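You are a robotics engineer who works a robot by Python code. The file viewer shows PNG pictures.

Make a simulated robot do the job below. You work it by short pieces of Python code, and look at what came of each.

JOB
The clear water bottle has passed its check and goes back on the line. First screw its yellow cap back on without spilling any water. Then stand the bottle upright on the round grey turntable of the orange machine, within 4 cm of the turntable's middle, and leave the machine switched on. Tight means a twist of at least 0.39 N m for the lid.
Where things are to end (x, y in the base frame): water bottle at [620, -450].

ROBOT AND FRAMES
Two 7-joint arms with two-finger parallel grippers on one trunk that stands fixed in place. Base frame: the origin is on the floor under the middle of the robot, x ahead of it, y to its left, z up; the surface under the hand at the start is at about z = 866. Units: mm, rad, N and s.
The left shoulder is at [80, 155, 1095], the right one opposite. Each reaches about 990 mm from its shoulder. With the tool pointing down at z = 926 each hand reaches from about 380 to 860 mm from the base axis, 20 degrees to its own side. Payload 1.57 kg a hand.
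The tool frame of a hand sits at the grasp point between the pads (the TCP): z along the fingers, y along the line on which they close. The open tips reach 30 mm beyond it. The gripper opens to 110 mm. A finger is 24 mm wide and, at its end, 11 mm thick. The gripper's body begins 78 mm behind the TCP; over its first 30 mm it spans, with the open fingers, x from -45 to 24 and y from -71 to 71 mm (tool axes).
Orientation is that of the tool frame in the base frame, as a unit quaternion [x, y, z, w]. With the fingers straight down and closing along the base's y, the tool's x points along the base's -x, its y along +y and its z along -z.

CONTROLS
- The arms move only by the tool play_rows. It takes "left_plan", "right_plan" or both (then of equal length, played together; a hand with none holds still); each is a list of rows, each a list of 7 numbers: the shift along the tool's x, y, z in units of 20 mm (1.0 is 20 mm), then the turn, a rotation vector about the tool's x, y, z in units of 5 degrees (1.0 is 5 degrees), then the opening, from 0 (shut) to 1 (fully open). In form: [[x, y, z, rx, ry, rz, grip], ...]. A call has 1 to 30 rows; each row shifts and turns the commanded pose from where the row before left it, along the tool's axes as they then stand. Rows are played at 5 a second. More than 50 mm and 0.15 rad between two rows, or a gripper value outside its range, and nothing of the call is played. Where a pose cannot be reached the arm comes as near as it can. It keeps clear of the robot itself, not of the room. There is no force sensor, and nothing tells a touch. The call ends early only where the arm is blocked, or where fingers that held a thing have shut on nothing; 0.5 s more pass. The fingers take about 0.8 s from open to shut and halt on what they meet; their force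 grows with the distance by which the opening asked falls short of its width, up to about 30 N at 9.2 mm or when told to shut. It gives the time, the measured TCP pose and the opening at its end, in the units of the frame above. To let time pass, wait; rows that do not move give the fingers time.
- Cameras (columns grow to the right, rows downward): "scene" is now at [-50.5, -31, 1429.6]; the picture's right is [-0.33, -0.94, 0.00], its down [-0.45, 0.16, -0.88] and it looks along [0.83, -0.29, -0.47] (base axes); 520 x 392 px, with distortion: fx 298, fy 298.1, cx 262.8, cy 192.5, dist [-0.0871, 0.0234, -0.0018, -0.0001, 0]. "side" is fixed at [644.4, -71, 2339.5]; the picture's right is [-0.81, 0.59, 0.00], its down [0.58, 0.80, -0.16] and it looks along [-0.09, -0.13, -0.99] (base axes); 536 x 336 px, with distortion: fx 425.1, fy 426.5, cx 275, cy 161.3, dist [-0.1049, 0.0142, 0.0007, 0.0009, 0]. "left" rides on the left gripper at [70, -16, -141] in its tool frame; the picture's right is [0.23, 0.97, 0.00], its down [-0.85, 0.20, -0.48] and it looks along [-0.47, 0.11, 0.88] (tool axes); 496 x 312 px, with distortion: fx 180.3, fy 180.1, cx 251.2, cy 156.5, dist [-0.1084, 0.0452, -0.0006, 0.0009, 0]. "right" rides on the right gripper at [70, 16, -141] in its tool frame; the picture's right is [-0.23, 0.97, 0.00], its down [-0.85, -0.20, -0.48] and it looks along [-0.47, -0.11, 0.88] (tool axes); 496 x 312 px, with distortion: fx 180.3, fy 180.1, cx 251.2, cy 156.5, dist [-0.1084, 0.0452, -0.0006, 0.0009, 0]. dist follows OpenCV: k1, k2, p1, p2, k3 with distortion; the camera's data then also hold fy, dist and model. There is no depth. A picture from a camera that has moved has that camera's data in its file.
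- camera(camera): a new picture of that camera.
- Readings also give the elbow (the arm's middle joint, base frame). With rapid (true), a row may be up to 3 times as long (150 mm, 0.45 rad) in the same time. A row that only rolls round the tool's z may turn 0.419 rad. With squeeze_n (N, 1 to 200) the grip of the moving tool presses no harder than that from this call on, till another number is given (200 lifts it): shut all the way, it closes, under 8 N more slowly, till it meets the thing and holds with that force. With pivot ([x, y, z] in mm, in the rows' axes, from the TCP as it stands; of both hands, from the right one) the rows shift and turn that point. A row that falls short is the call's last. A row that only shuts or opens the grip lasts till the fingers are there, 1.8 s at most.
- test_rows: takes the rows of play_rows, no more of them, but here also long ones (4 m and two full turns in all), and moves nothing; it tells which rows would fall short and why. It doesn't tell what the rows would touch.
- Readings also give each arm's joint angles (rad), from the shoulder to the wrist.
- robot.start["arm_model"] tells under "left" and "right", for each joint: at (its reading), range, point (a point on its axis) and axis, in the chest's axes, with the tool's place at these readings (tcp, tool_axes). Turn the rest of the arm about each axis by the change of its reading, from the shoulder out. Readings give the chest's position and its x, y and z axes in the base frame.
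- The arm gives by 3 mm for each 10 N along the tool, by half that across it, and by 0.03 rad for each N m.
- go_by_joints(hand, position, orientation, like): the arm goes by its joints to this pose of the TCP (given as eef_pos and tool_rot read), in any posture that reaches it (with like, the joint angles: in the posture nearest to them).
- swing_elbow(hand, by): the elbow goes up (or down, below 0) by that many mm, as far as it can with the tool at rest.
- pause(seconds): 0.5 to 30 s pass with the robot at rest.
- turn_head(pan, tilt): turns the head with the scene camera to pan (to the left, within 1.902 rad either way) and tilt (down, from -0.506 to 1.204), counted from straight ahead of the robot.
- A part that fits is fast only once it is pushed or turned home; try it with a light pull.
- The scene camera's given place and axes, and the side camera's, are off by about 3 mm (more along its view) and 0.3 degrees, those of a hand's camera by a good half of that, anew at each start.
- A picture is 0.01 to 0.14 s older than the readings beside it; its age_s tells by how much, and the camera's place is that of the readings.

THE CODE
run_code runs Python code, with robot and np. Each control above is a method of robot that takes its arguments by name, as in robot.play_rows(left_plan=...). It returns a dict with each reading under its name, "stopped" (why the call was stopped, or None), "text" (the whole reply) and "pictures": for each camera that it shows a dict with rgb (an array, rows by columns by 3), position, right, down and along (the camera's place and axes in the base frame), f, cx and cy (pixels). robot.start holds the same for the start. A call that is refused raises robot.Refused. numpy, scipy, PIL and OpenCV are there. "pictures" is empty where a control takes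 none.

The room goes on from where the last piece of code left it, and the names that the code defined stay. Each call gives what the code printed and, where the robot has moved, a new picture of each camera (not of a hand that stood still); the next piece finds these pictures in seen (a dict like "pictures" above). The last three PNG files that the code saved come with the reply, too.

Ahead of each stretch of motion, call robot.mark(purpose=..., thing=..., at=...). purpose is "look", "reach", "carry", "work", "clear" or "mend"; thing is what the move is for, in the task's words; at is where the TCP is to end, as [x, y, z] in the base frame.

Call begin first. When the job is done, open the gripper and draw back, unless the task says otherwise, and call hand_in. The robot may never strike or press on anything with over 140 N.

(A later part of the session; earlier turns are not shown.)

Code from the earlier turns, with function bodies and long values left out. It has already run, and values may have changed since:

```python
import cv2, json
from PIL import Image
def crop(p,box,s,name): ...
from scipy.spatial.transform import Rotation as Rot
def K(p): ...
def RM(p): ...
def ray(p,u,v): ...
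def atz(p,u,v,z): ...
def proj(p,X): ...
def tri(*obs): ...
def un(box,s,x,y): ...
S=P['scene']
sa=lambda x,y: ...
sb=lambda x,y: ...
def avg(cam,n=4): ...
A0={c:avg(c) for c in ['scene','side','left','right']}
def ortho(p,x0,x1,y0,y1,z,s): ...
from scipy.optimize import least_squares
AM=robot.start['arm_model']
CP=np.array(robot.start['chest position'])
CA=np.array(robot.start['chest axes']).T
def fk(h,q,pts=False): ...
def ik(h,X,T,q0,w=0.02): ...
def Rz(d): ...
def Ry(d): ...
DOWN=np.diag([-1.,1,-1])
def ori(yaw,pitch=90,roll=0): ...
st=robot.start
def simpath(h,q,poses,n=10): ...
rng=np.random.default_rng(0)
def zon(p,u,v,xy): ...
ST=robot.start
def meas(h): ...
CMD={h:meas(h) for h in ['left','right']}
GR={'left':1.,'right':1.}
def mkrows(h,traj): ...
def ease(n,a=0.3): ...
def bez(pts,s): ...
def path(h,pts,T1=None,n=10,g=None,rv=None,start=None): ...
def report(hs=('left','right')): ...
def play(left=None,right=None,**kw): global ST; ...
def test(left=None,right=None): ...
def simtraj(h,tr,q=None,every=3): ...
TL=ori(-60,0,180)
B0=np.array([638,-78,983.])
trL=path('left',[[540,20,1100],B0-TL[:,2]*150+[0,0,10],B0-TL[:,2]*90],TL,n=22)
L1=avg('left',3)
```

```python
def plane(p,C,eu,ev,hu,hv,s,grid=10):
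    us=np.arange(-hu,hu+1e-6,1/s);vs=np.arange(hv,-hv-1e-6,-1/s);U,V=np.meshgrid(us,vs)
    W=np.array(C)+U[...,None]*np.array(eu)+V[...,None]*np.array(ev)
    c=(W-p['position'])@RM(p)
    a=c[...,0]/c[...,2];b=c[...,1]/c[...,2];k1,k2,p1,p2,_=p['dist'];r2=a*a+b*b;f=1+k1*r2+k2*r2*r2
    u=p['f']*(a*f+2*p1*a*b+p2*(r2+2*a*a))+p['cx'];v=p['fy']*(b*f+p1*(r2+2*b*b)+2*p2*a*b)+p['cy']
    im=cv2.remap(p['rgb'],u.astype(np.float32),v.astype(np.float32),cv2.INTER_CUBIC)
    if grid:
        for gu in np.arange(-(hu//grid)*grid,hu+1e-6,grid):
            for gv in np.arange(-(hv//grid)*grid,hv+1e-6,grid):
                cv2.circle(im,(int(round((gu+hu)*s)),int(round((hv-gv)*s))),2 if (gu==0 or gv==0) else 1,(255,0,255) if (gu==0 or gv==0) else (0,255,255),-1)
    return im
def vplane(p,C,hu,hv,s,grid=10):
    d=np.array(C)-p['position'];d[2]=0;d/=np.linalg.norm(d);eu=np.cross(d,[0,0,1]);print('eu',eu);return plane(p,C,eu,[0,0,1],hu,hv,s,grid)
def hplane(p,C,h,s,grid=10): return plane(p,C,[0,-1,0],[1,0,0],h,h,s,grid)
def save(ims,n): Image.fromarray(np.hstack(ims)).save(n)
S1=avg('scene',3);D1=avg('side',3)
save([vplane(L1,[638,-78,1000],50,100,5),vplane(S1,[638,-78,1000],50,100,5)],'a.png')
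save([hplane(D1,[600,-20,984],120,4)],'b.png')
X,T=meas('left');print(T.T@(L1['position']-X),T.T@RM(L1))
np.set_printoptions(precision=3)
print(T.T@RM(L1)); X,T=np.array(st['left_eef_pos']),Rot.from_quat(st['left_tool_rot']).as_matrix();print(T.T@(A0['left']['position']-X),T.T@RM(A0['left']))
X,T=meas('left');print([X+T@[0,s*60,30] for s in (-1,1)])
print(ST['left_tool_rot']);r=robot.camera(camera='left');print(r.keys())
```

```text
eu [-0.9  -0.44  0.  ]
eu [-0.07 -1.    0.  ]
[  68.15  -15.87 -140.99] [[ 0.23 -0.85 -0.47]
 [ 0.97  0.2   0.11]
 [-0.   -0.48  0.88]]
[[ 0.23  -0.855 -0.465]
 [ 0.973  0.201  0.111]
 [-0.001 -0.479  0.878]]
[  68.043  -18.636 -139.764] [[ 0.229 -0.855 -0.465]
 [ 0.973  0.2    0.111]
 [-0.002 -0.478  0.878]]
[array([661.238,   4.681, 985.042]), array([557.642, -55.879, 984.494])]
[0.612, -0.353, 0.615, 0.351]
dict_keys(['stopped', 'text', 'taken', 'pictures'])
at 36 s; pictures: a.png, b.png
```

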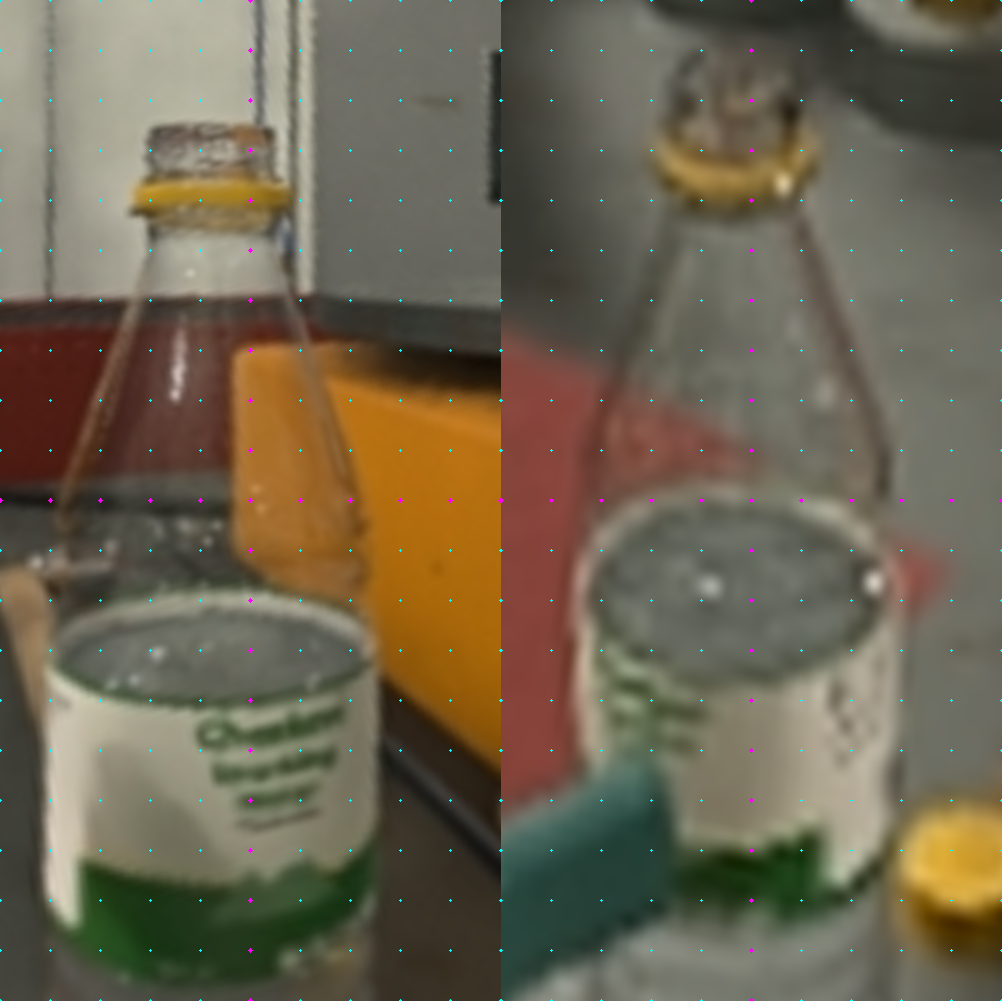

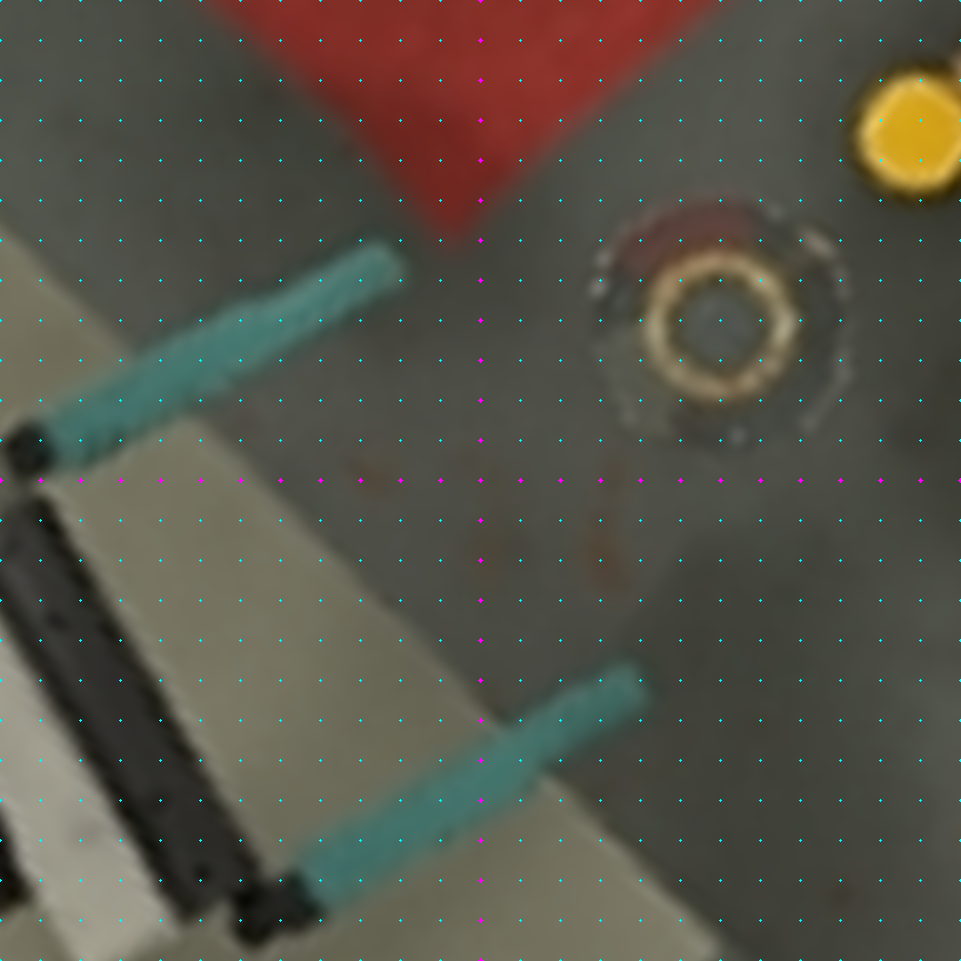

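```python
CMD['left']=meas('left')
B0=np.array([645.3,-75.5,975.])-TL[:,2]*2
robot.mark(purpose='reach',thing='water bottle',at=B0.tolist())
tr=path('left',[B0],TL,n=7)
tr=[(X,T,g) for (X,T,_),g in zip(tr,[1,1,1,.9,.85,.8,.75])]
tr+=[(B0,TL,0.)]
play(left=tr,squeeze_n=22)
L2=avg('left',3);S2=avg('scene',3);D2=avg('side',2)
save([vplane(L2,[645.3,-75.5,1000],50,100,5),vplane(S2,[638,-78,1000],50,100,5)],'a.png')
save([hplane(D2,[600,-20,984],120,4)],'b.png')
X,T=meas('left');print(T.T@(L2['position']-X))
```

```text
t 39.3 stopped None
left [643.3 -74.6 974.6] dX [-1.    -0.832 -0.4  ] dR(deg) [ 0.011  0.181 -0.163] gap 61.0 q [0.133 0.909 0.157 2.037 2.018 1.23  0.049] elb [410.5, 227.5, 1295.8]
right [ 461.9 -330.7 1267.6] dX [ 0.   0.2 -0.2] dR(deg) [0. 0. 0.] gap 110.2 q [ 0.274  0.019 -0.002  1.52  -0.152  1.557 -0.278] elb [125.2, -232.5, 1477.0]
eu [-0.915 -0.403  0.   ]
eu [-0.068 -0.998  0.   ]
[  68.899  -16.155 -140.154]
at 45 s; pictures: scene, left, side, a.png, b.png
```

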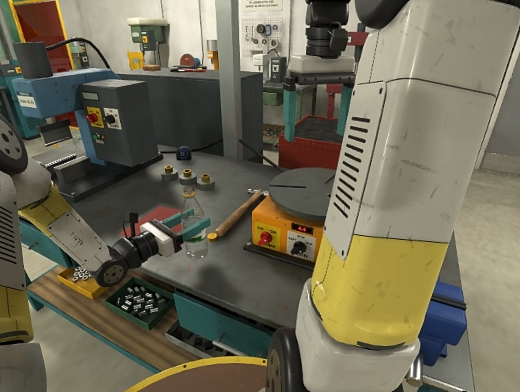

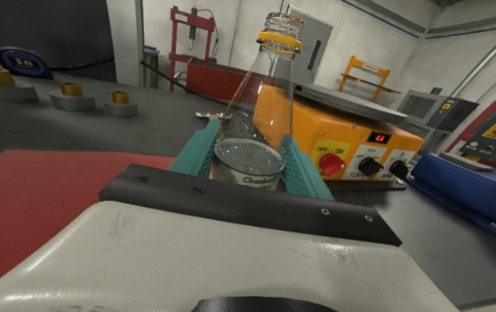

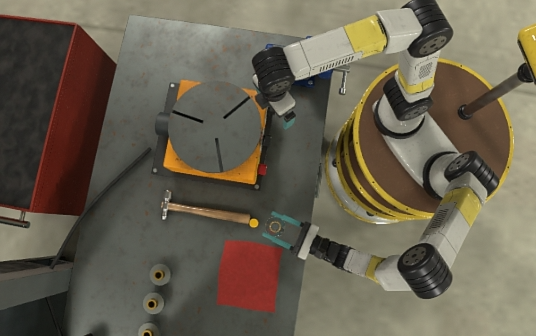

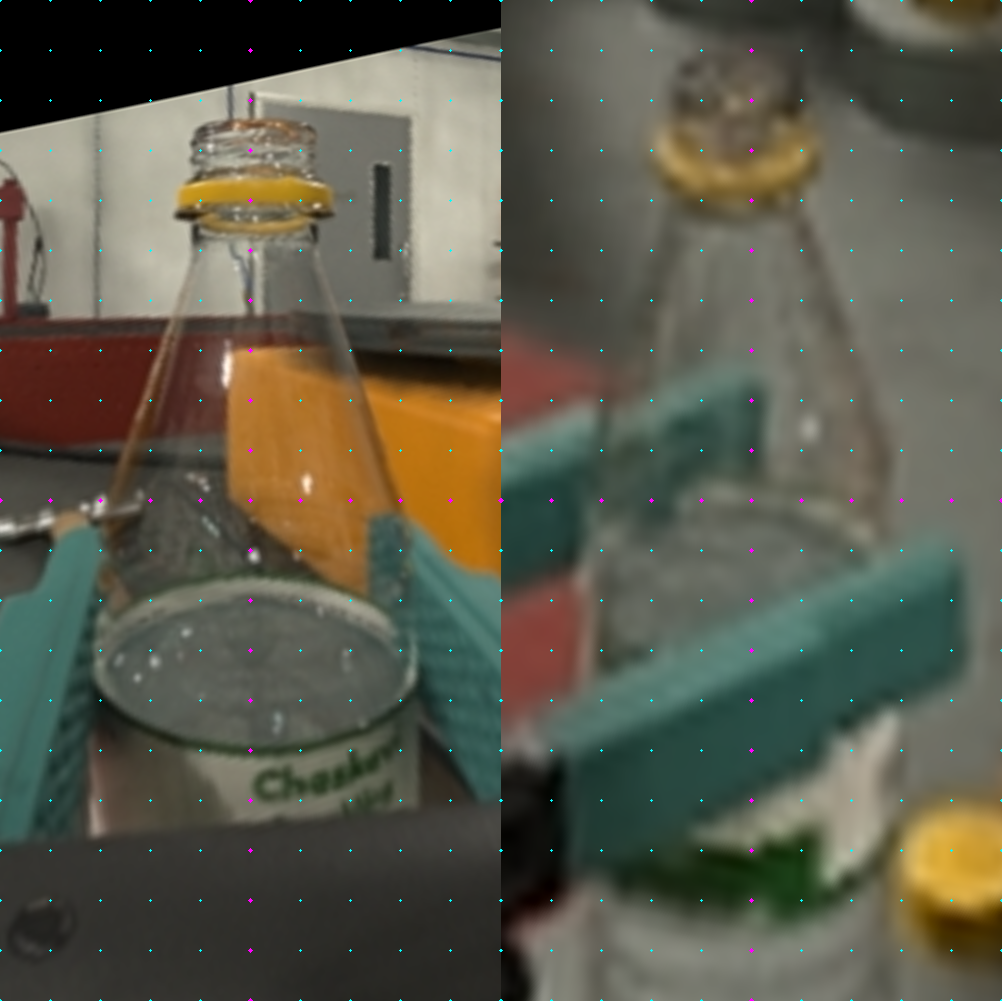

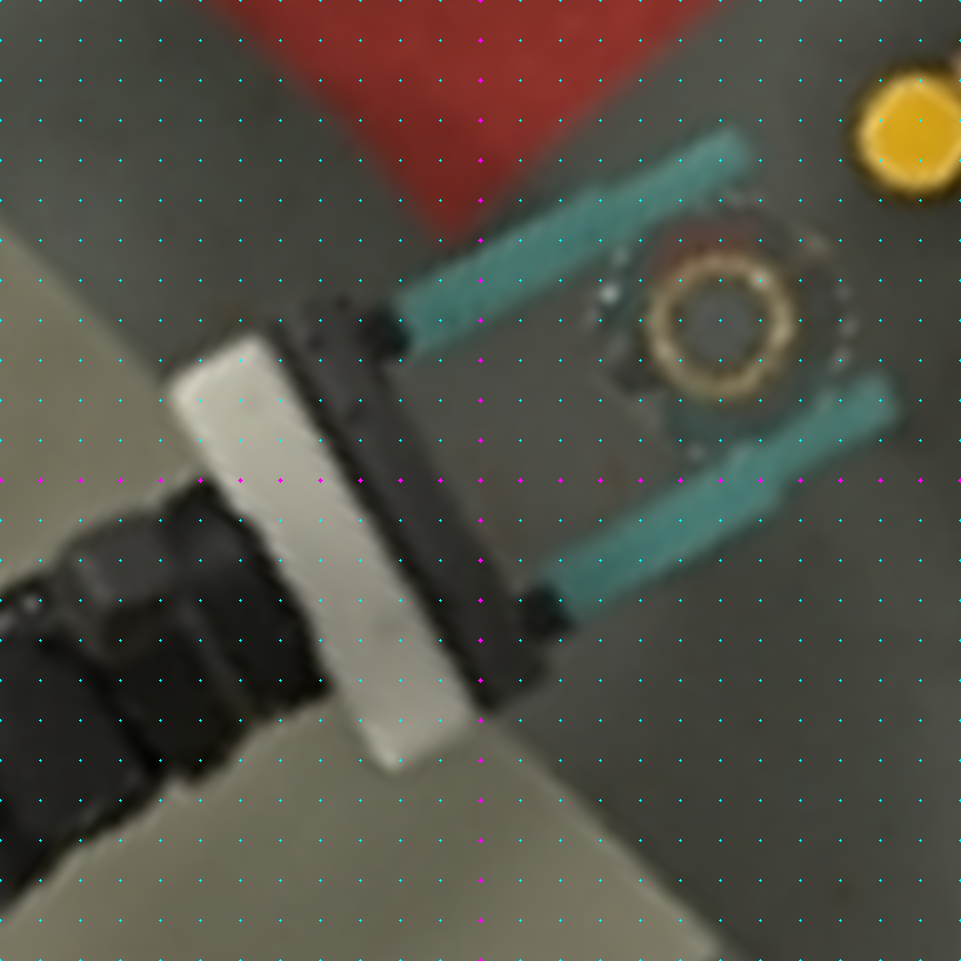

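```python
B1=B0+[-60,3,0]
robot.mark(purpose='carry',thing='water bottle',at=B1.tolist())
play(left=path('left',[B0+[0,0,14],B1+[0,0,14],B1],TL,n=10))
L3=avg('left',3);S3=avg('scene',3);D3=avg('side',2)
save([vplane(L3,[585.3,-72.5,1000],50,100,5),vplane(S3,[580,-73,1000],50,100,5)],'a.png')
crop(S3,(60,180,240,330),6,'b.png')
save([hplane(D3,[690,-135,880],60,8)],'c.png')
TC=ori(135);C0=np.array([696.,-131,899])
trR=path('right',[[640,-200,1260],[696,-131,1200],C0+[0,0,45]],TC,n=24,g=0.5)
simtraj('right',trR);test(right=trR)
```

```text
t 49.1 stopped None
left [583.7 -72.2 975.1] dX [-0.6   -1.432  0.1  ] dR(deg) [-0.019  0.292 -0.274] gap 60.5 q [ 0.152  0.869  0.159  2.227  2.047  1.3   -0.091] elb [400.0, 233.4, 1309.7]
right [ 462.  -330.7 1267.6] dX [ 0.1  0.2 -0.2] dR(deg) [0. 0. 0.] gap 110.2 q [ 0.274  0.019 -0.002  1.52  -0.152  1.557 -0.278] elb [125.2, -232.5, 1477.0]
eu [-0.914 -0.406  0.   ]
eu [-0.067 -0.998  0.   ]
0 [ 464. -329. 1268.] [ 0.272  0.037  0.     1.51  -0.153  1.554 -0.286] 0.000 [ 131. -230. 1479.] [ 465. -330. 1511.]
3 [ 499. -304. 1265.] [ 0.233  0.107  0.044  1.445 -0.161  1.562 -0.396] 0.000 [ 158. -232. 1474.] [ 499. -304. 1508.]
6 [ 558. -257. 1255.] [ 0.171  0.248  0.122  1.313 -0.189  1.575 -0.606] 0.000 [ 212. -231. 1459.] [ 559. -257. 1498.]
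9 [ 618. -206. 1226.] [ 0.114  0.412  0.201  1.182 -0.239  1.568 -0.854] 0.000 [ 271. -223. 1434.] [ 619. -207. 1469.]
12 [ 663. -165. 1170.] [ 0.088  0.552  0.27   1.144 -0.3    1.491 -1.13 ] 0.000 [ 317. -215. 1405.] [ 664. -165. 1413.]
15 [ 686. -142. 1093.] [ 0.108  0.653  0.335  1.213 -0.368  1.346 -1.425] 0.000 [ 347. -216. 1379.] [ 686. -142. 1336.]
18 [ 694. -133. 1013.] [ 0.151  0.745  0.391  1.304 -0.453  1.194 -1.718] 0.000 [ 371. -225. 1352.] [ 694. -133. 1256.]
21 [ 696. -131.  956.] [ 0.185  0.818  0.423  1.357 -0.526  1.095 -1.921] 0.000 [ 388. -234. 1329.] [ 696. -131. 1199.]
23 [ 696. -131.  944.] [ 0.192  0.834  0.428  1.366 -0.543  1.075 -1.964] 0.000 [ 391. -235. 1323.] [ 696. -131. 1187.]
right_plan 24 max step 27.886840211158287 0.12543052786461953
every row is in reach
at 57 s; pictures: scene, left, side, a.png, b.png, c.png
```

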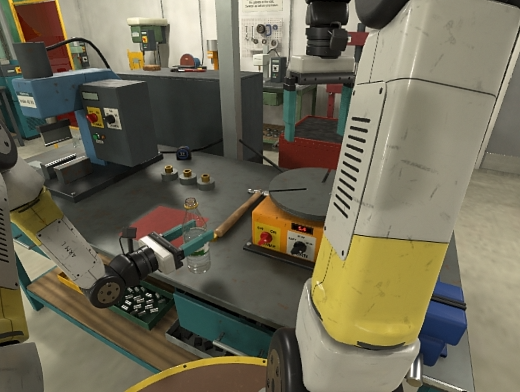

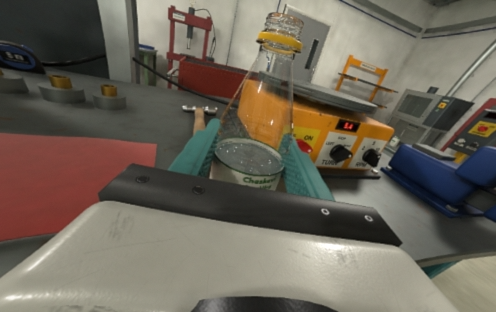

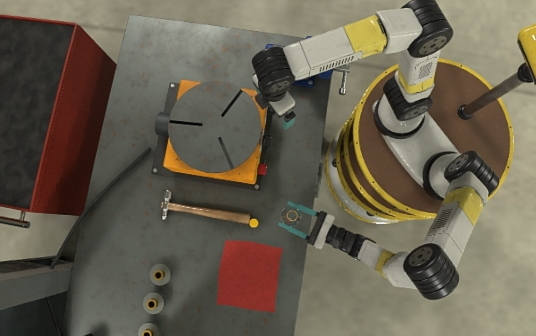

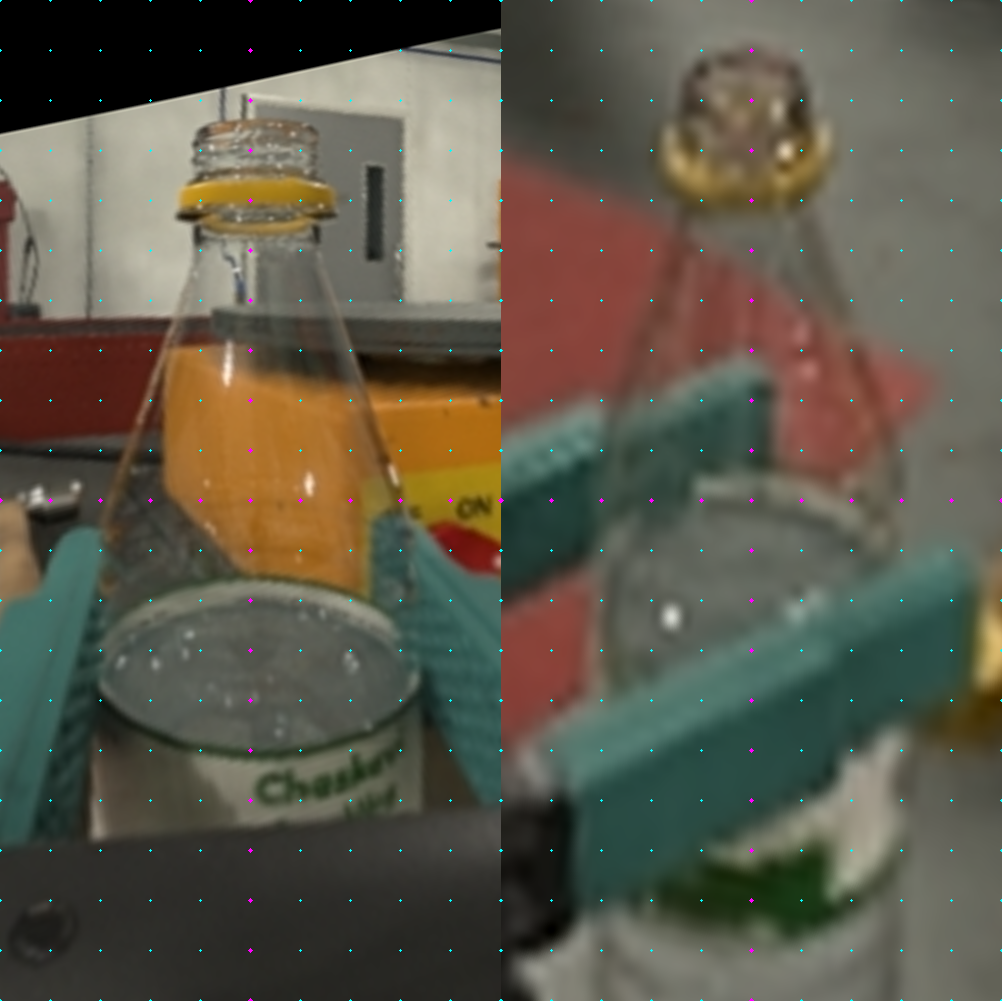

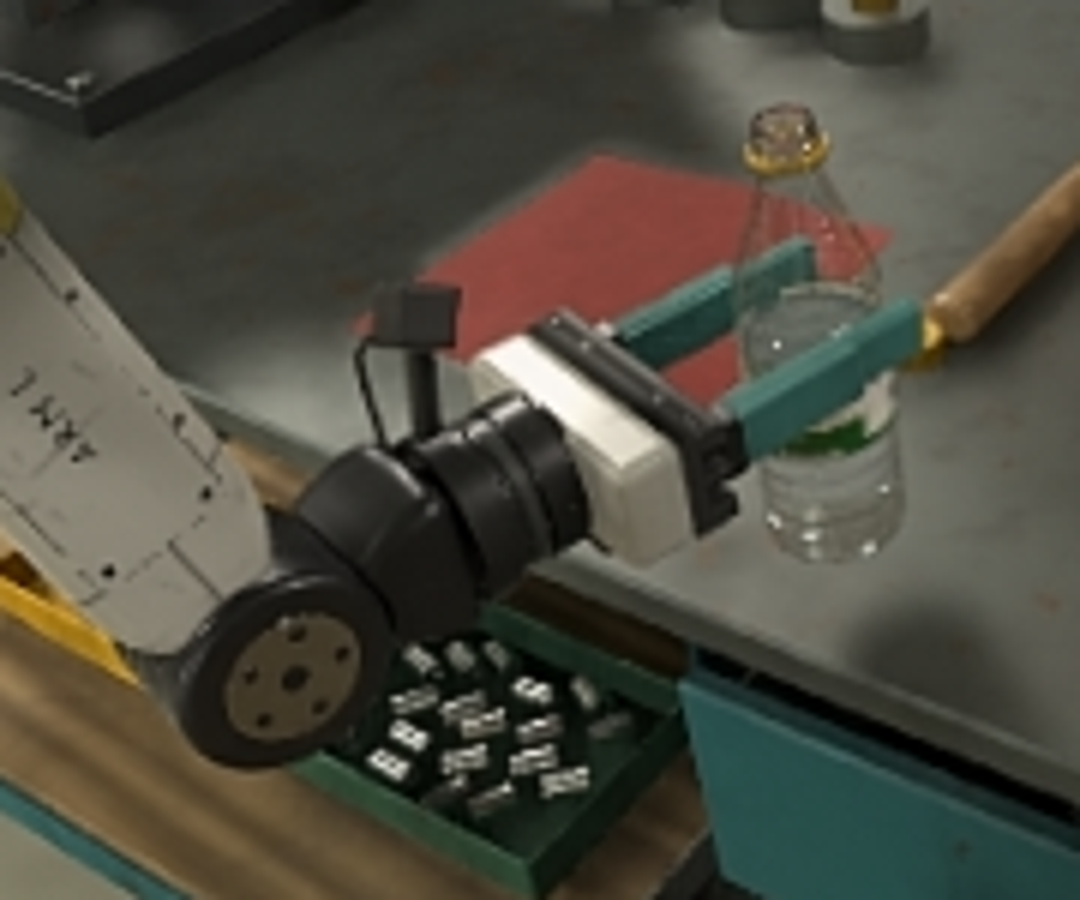

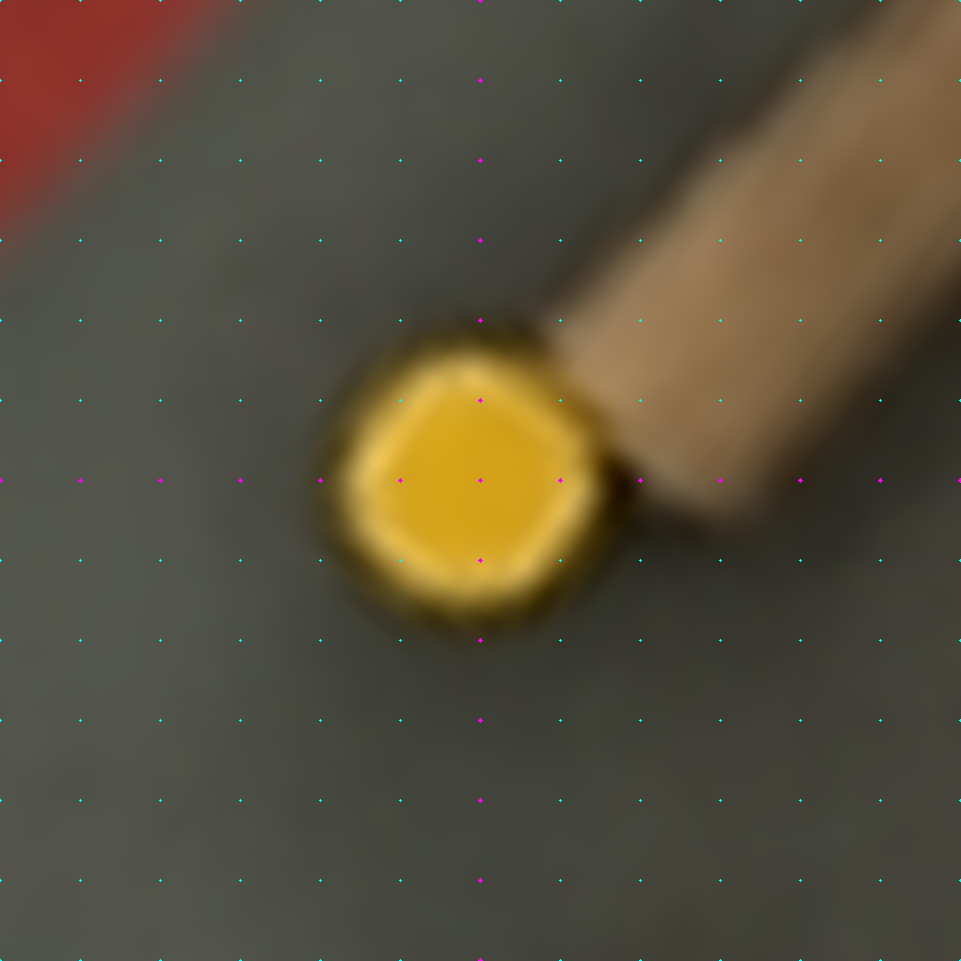

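```python
CMD['right']=meas('right')
TC=ori(122);C0=np.array([696.5,-130,899])
trR=path('right',[[640,-200,1260],[696,-131,1200],C0+[0,0,40]],TC,n=21,g=0.45)
robot.mark(purpose='reach',thing='yellow cap',at=C0.tolist())
play(right=trR)
R4=avg('right',3);L4=avg('left',3);S4=avg('scene',3)
X,T=meas('right');print(T.T@(R4['position']-X))
crop(R4,(170,80,330,200),7,'a.png')
save([hplane(R4,[696.5,-130,879],50,8)],'b.png')
crop(L4,(120,0,330,190),5,'c.png')
```

```text
t 63.4 stopped None
left [583.7 -71.9 975. ] dX [-0.6   -1.132  0.   ] dR(deg) [ 0.092  0.321 -0.163] gap 60.5 q [ 0.152  0.867  0.159  2.231  2.047  1.3   -0.091] elb [403.3, 231.8, 1310.0]
right [ 696.7 -128.8  941.2] dX [0.2 1.2 2.2] dR(deg) [-0.066 -0.356 -0.254] gap 49.2 q [ 0.161  0.812  0.379  1.389 -0.506  1.045 -1.745] elb [389.9, -230.7, 1329.2]
[  69.844   14.199 -140.671]
at 70 s; pictures: scene, right, side, a.png, b.png, c.png
```

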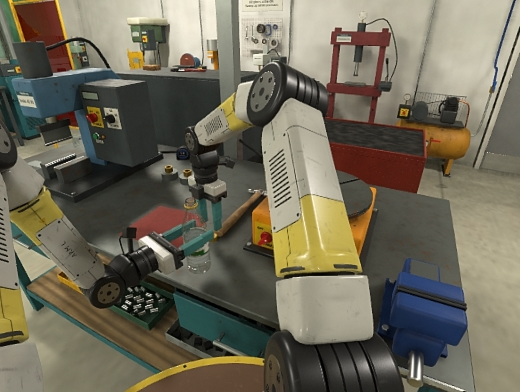

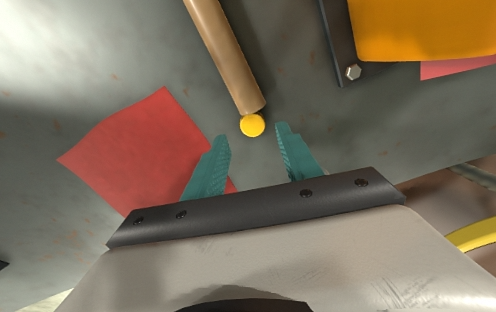

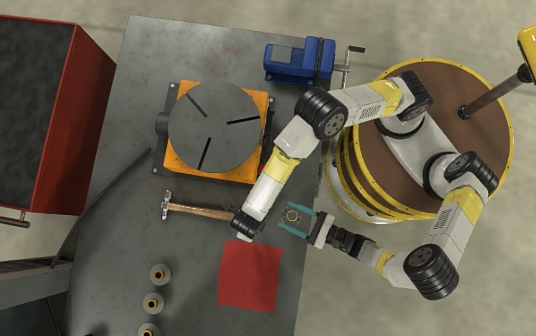

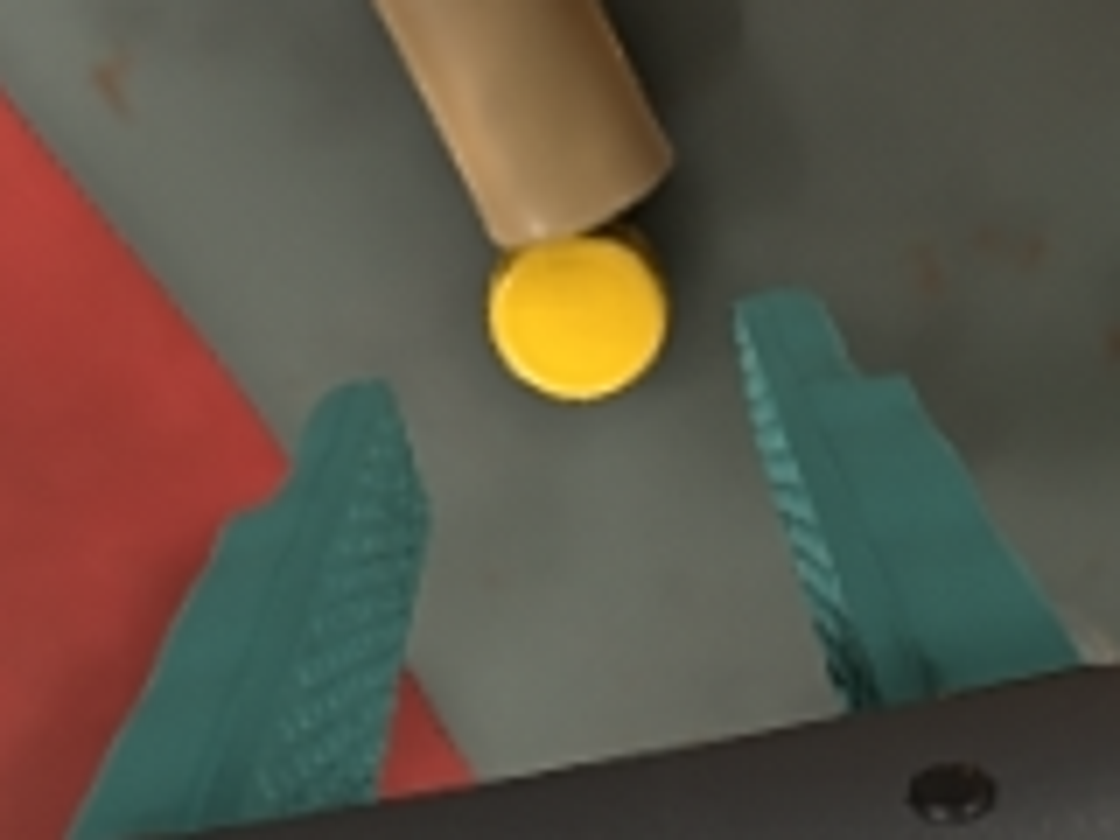

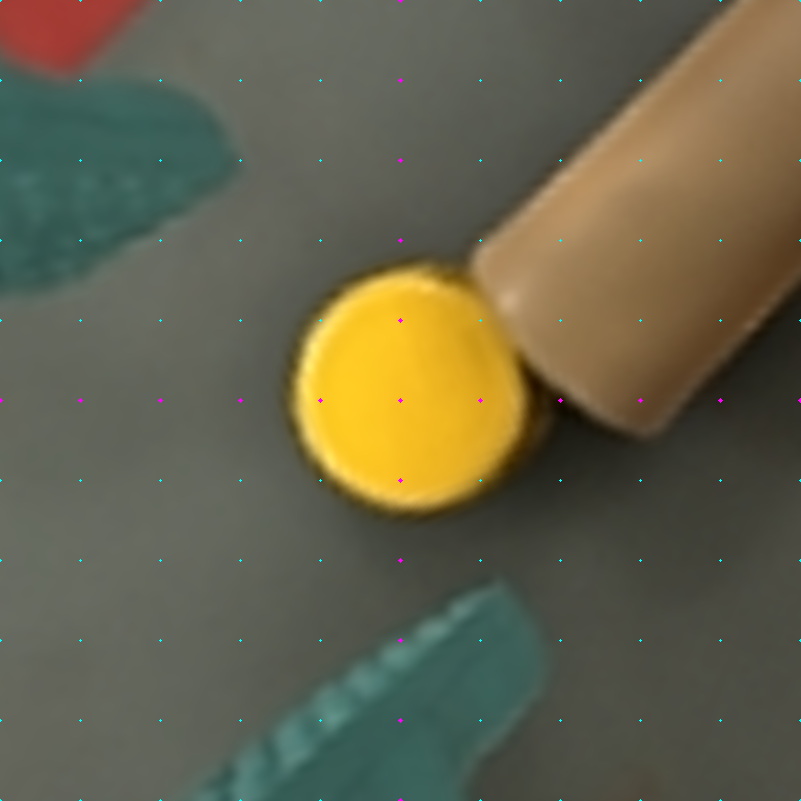

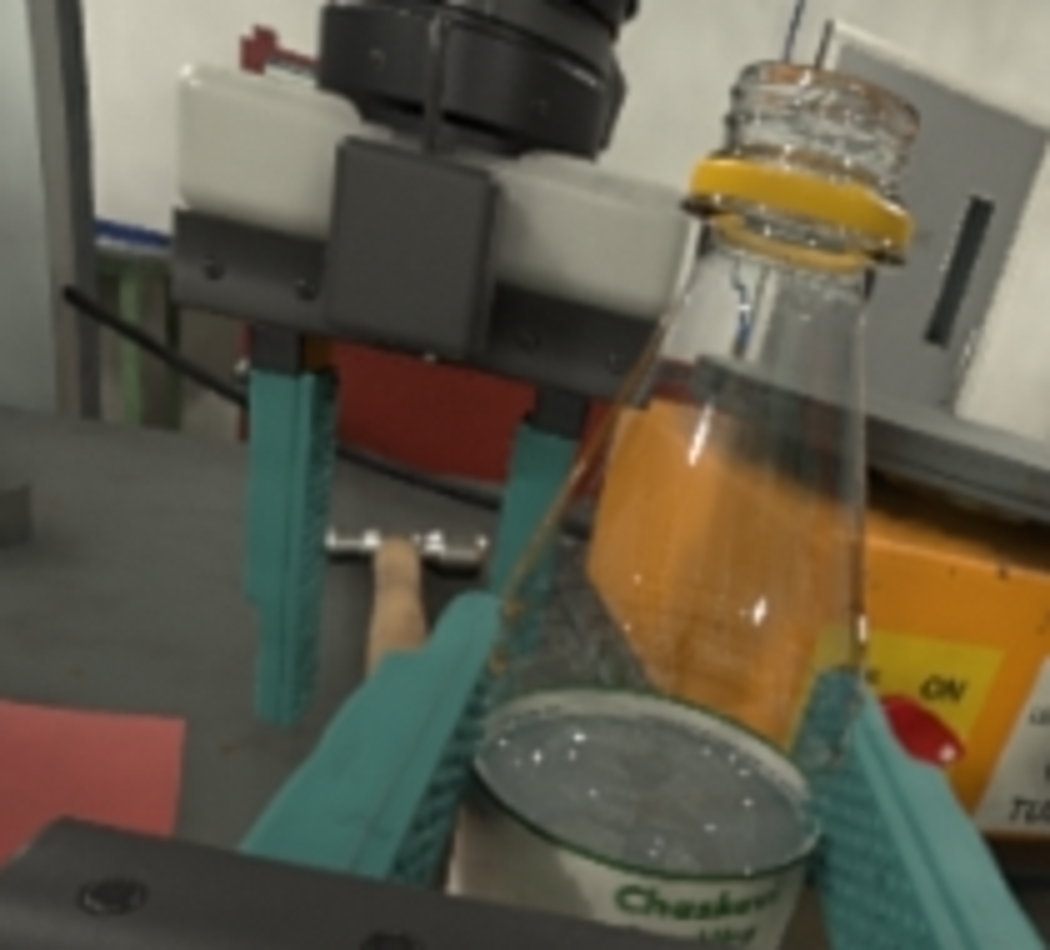

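```python
save([hplane(R4,[790,-140,866],70,4),hplane(L4,[790,-140,866],70,4)],'a.png')
def overlay(p,box,s,segs,name=None):
    im=np.array(Image.fromarray(p['rgb']).crop(box).resize(((box[2]-box[0])*s,(box[3]-box[1])*s),Image.BICUBIC))
    for pts in segs:
        uv=(proj(p,np.array(pts))-box[:2]+.5)*s-.5
        cv2.polylines(im,[(uv*16).round().astype(np.int32)],False,(255,0,255),1,cv2.LINE_AA,4)
    if name: Image.fromarray(im).save(name)
    return im
def fingers(h):
    X,T=meas(h);g=ST[h+'_finger_gap']/2;o=[]
    for s in (-1,1):
        o.append([X+T@v for v in ([12,s*g,-40],[12,s*g,30],[-12,s*g,30],[-12,s*g,-40])])
        o.append([X+T@v for v in ([12,s*g,30],[12,s*(g+11),30],[12,s*(g+11),0])])
        o.append([X+T@v for v in ([-12,s*g,30],[-12,s*(g+11),30],[-12,s*(g+11),0])])
    return o
overlay(R4,(190,100,330,190),8,fingers('right'),'b.png')
overlay(L4,(140,60,260,170),8,fingers('right'),'c.png');
```

```text
at 70 s; pictures: a.png, b.png, c.png
```

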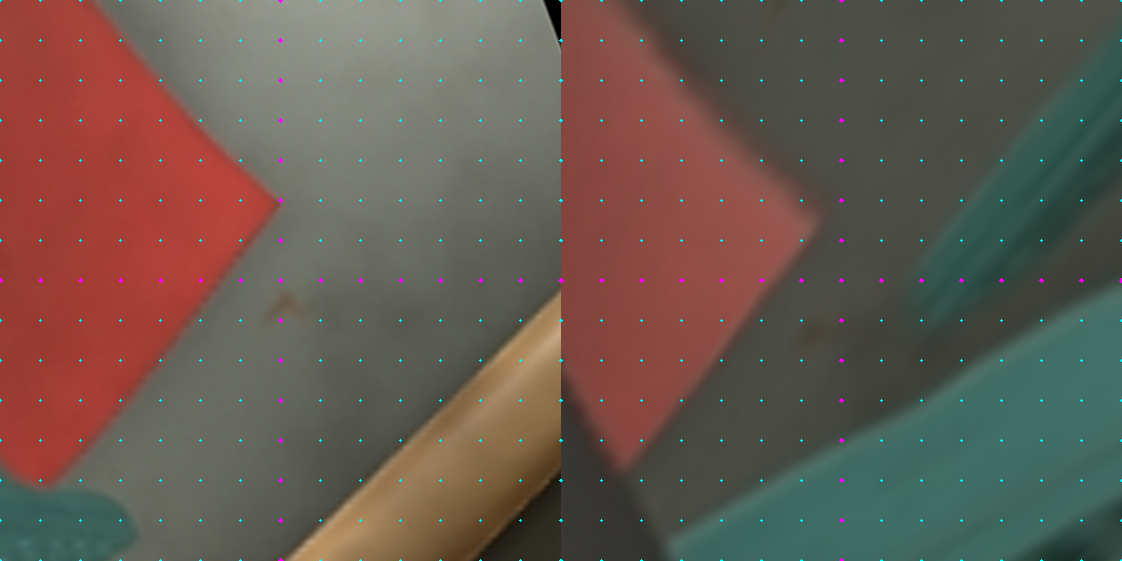

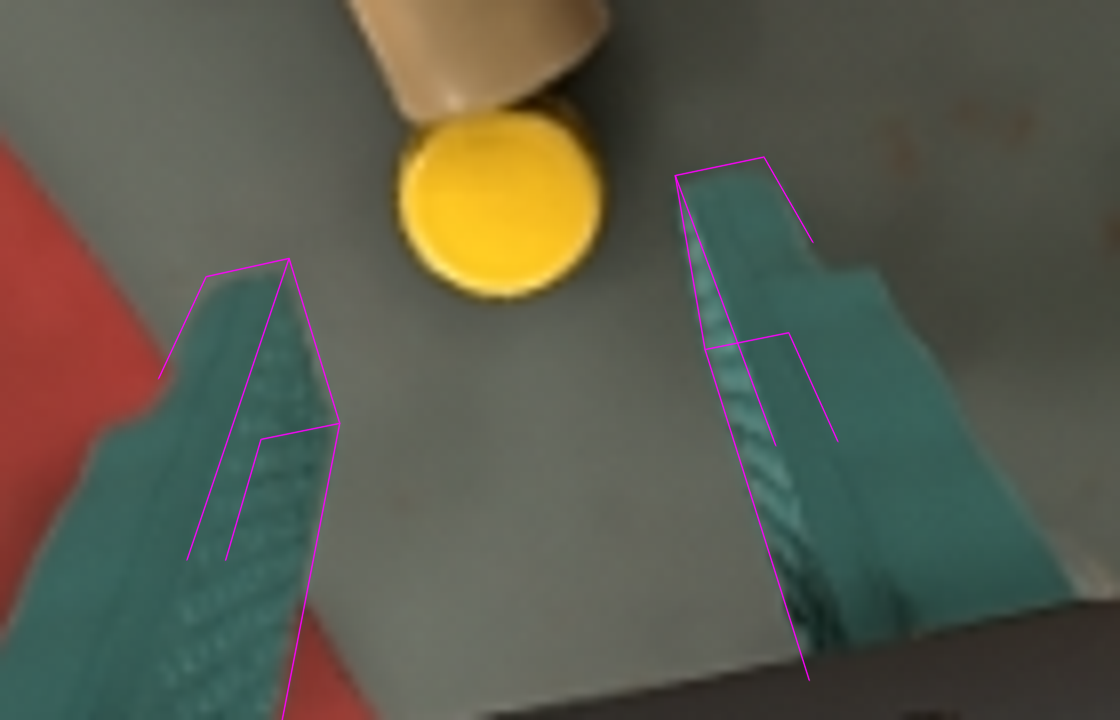

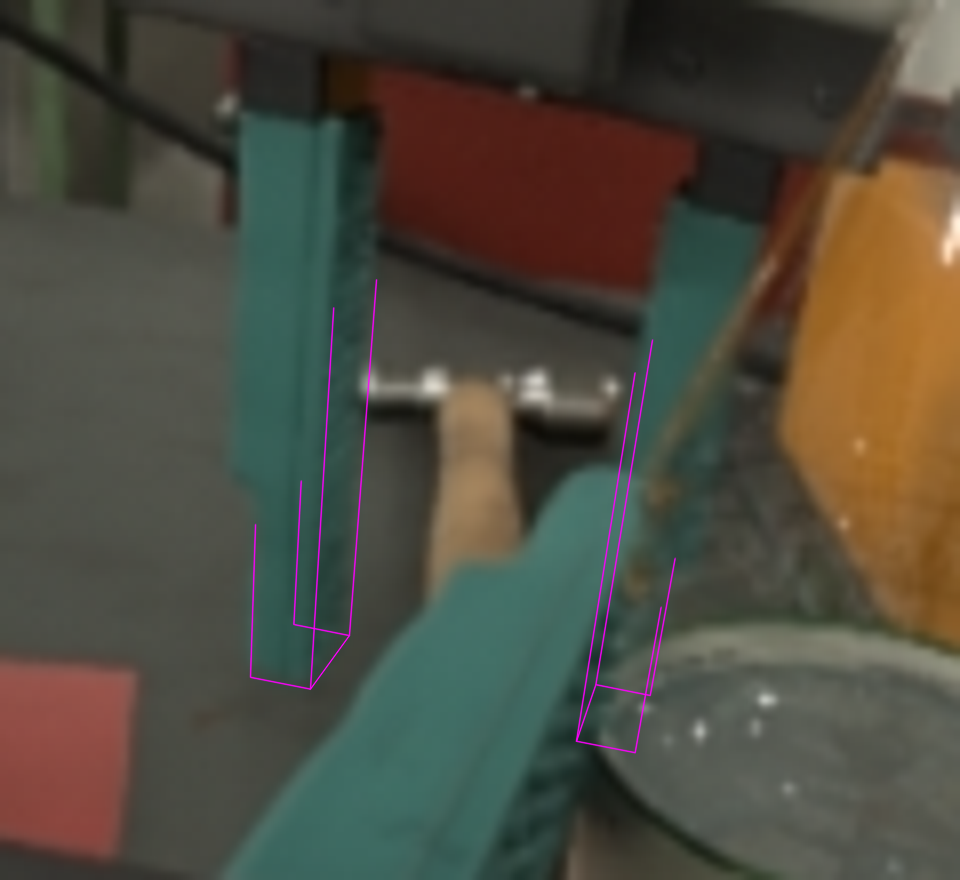

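```python
def red(im):
    f=im.astype(np.float32);r=(f[...,0]-f[...,1])/(f.sum(-1)+30);return r-cv2.GaussianBlur(r,(0,0),12)
C=[740,-100,866]
a=hplane(R4,C,280,2,0);b=hplane(A0['side'],C,280,2,0)
vis=lambda r:np.clip(128+r*2500,0,255).astype(np.uint8)
save([a,b],'a.png');save([vis(red(a)),vis(red(b))],'b.png')
```

```text
at 70 s; pictures: none, as the robot has not moved
```

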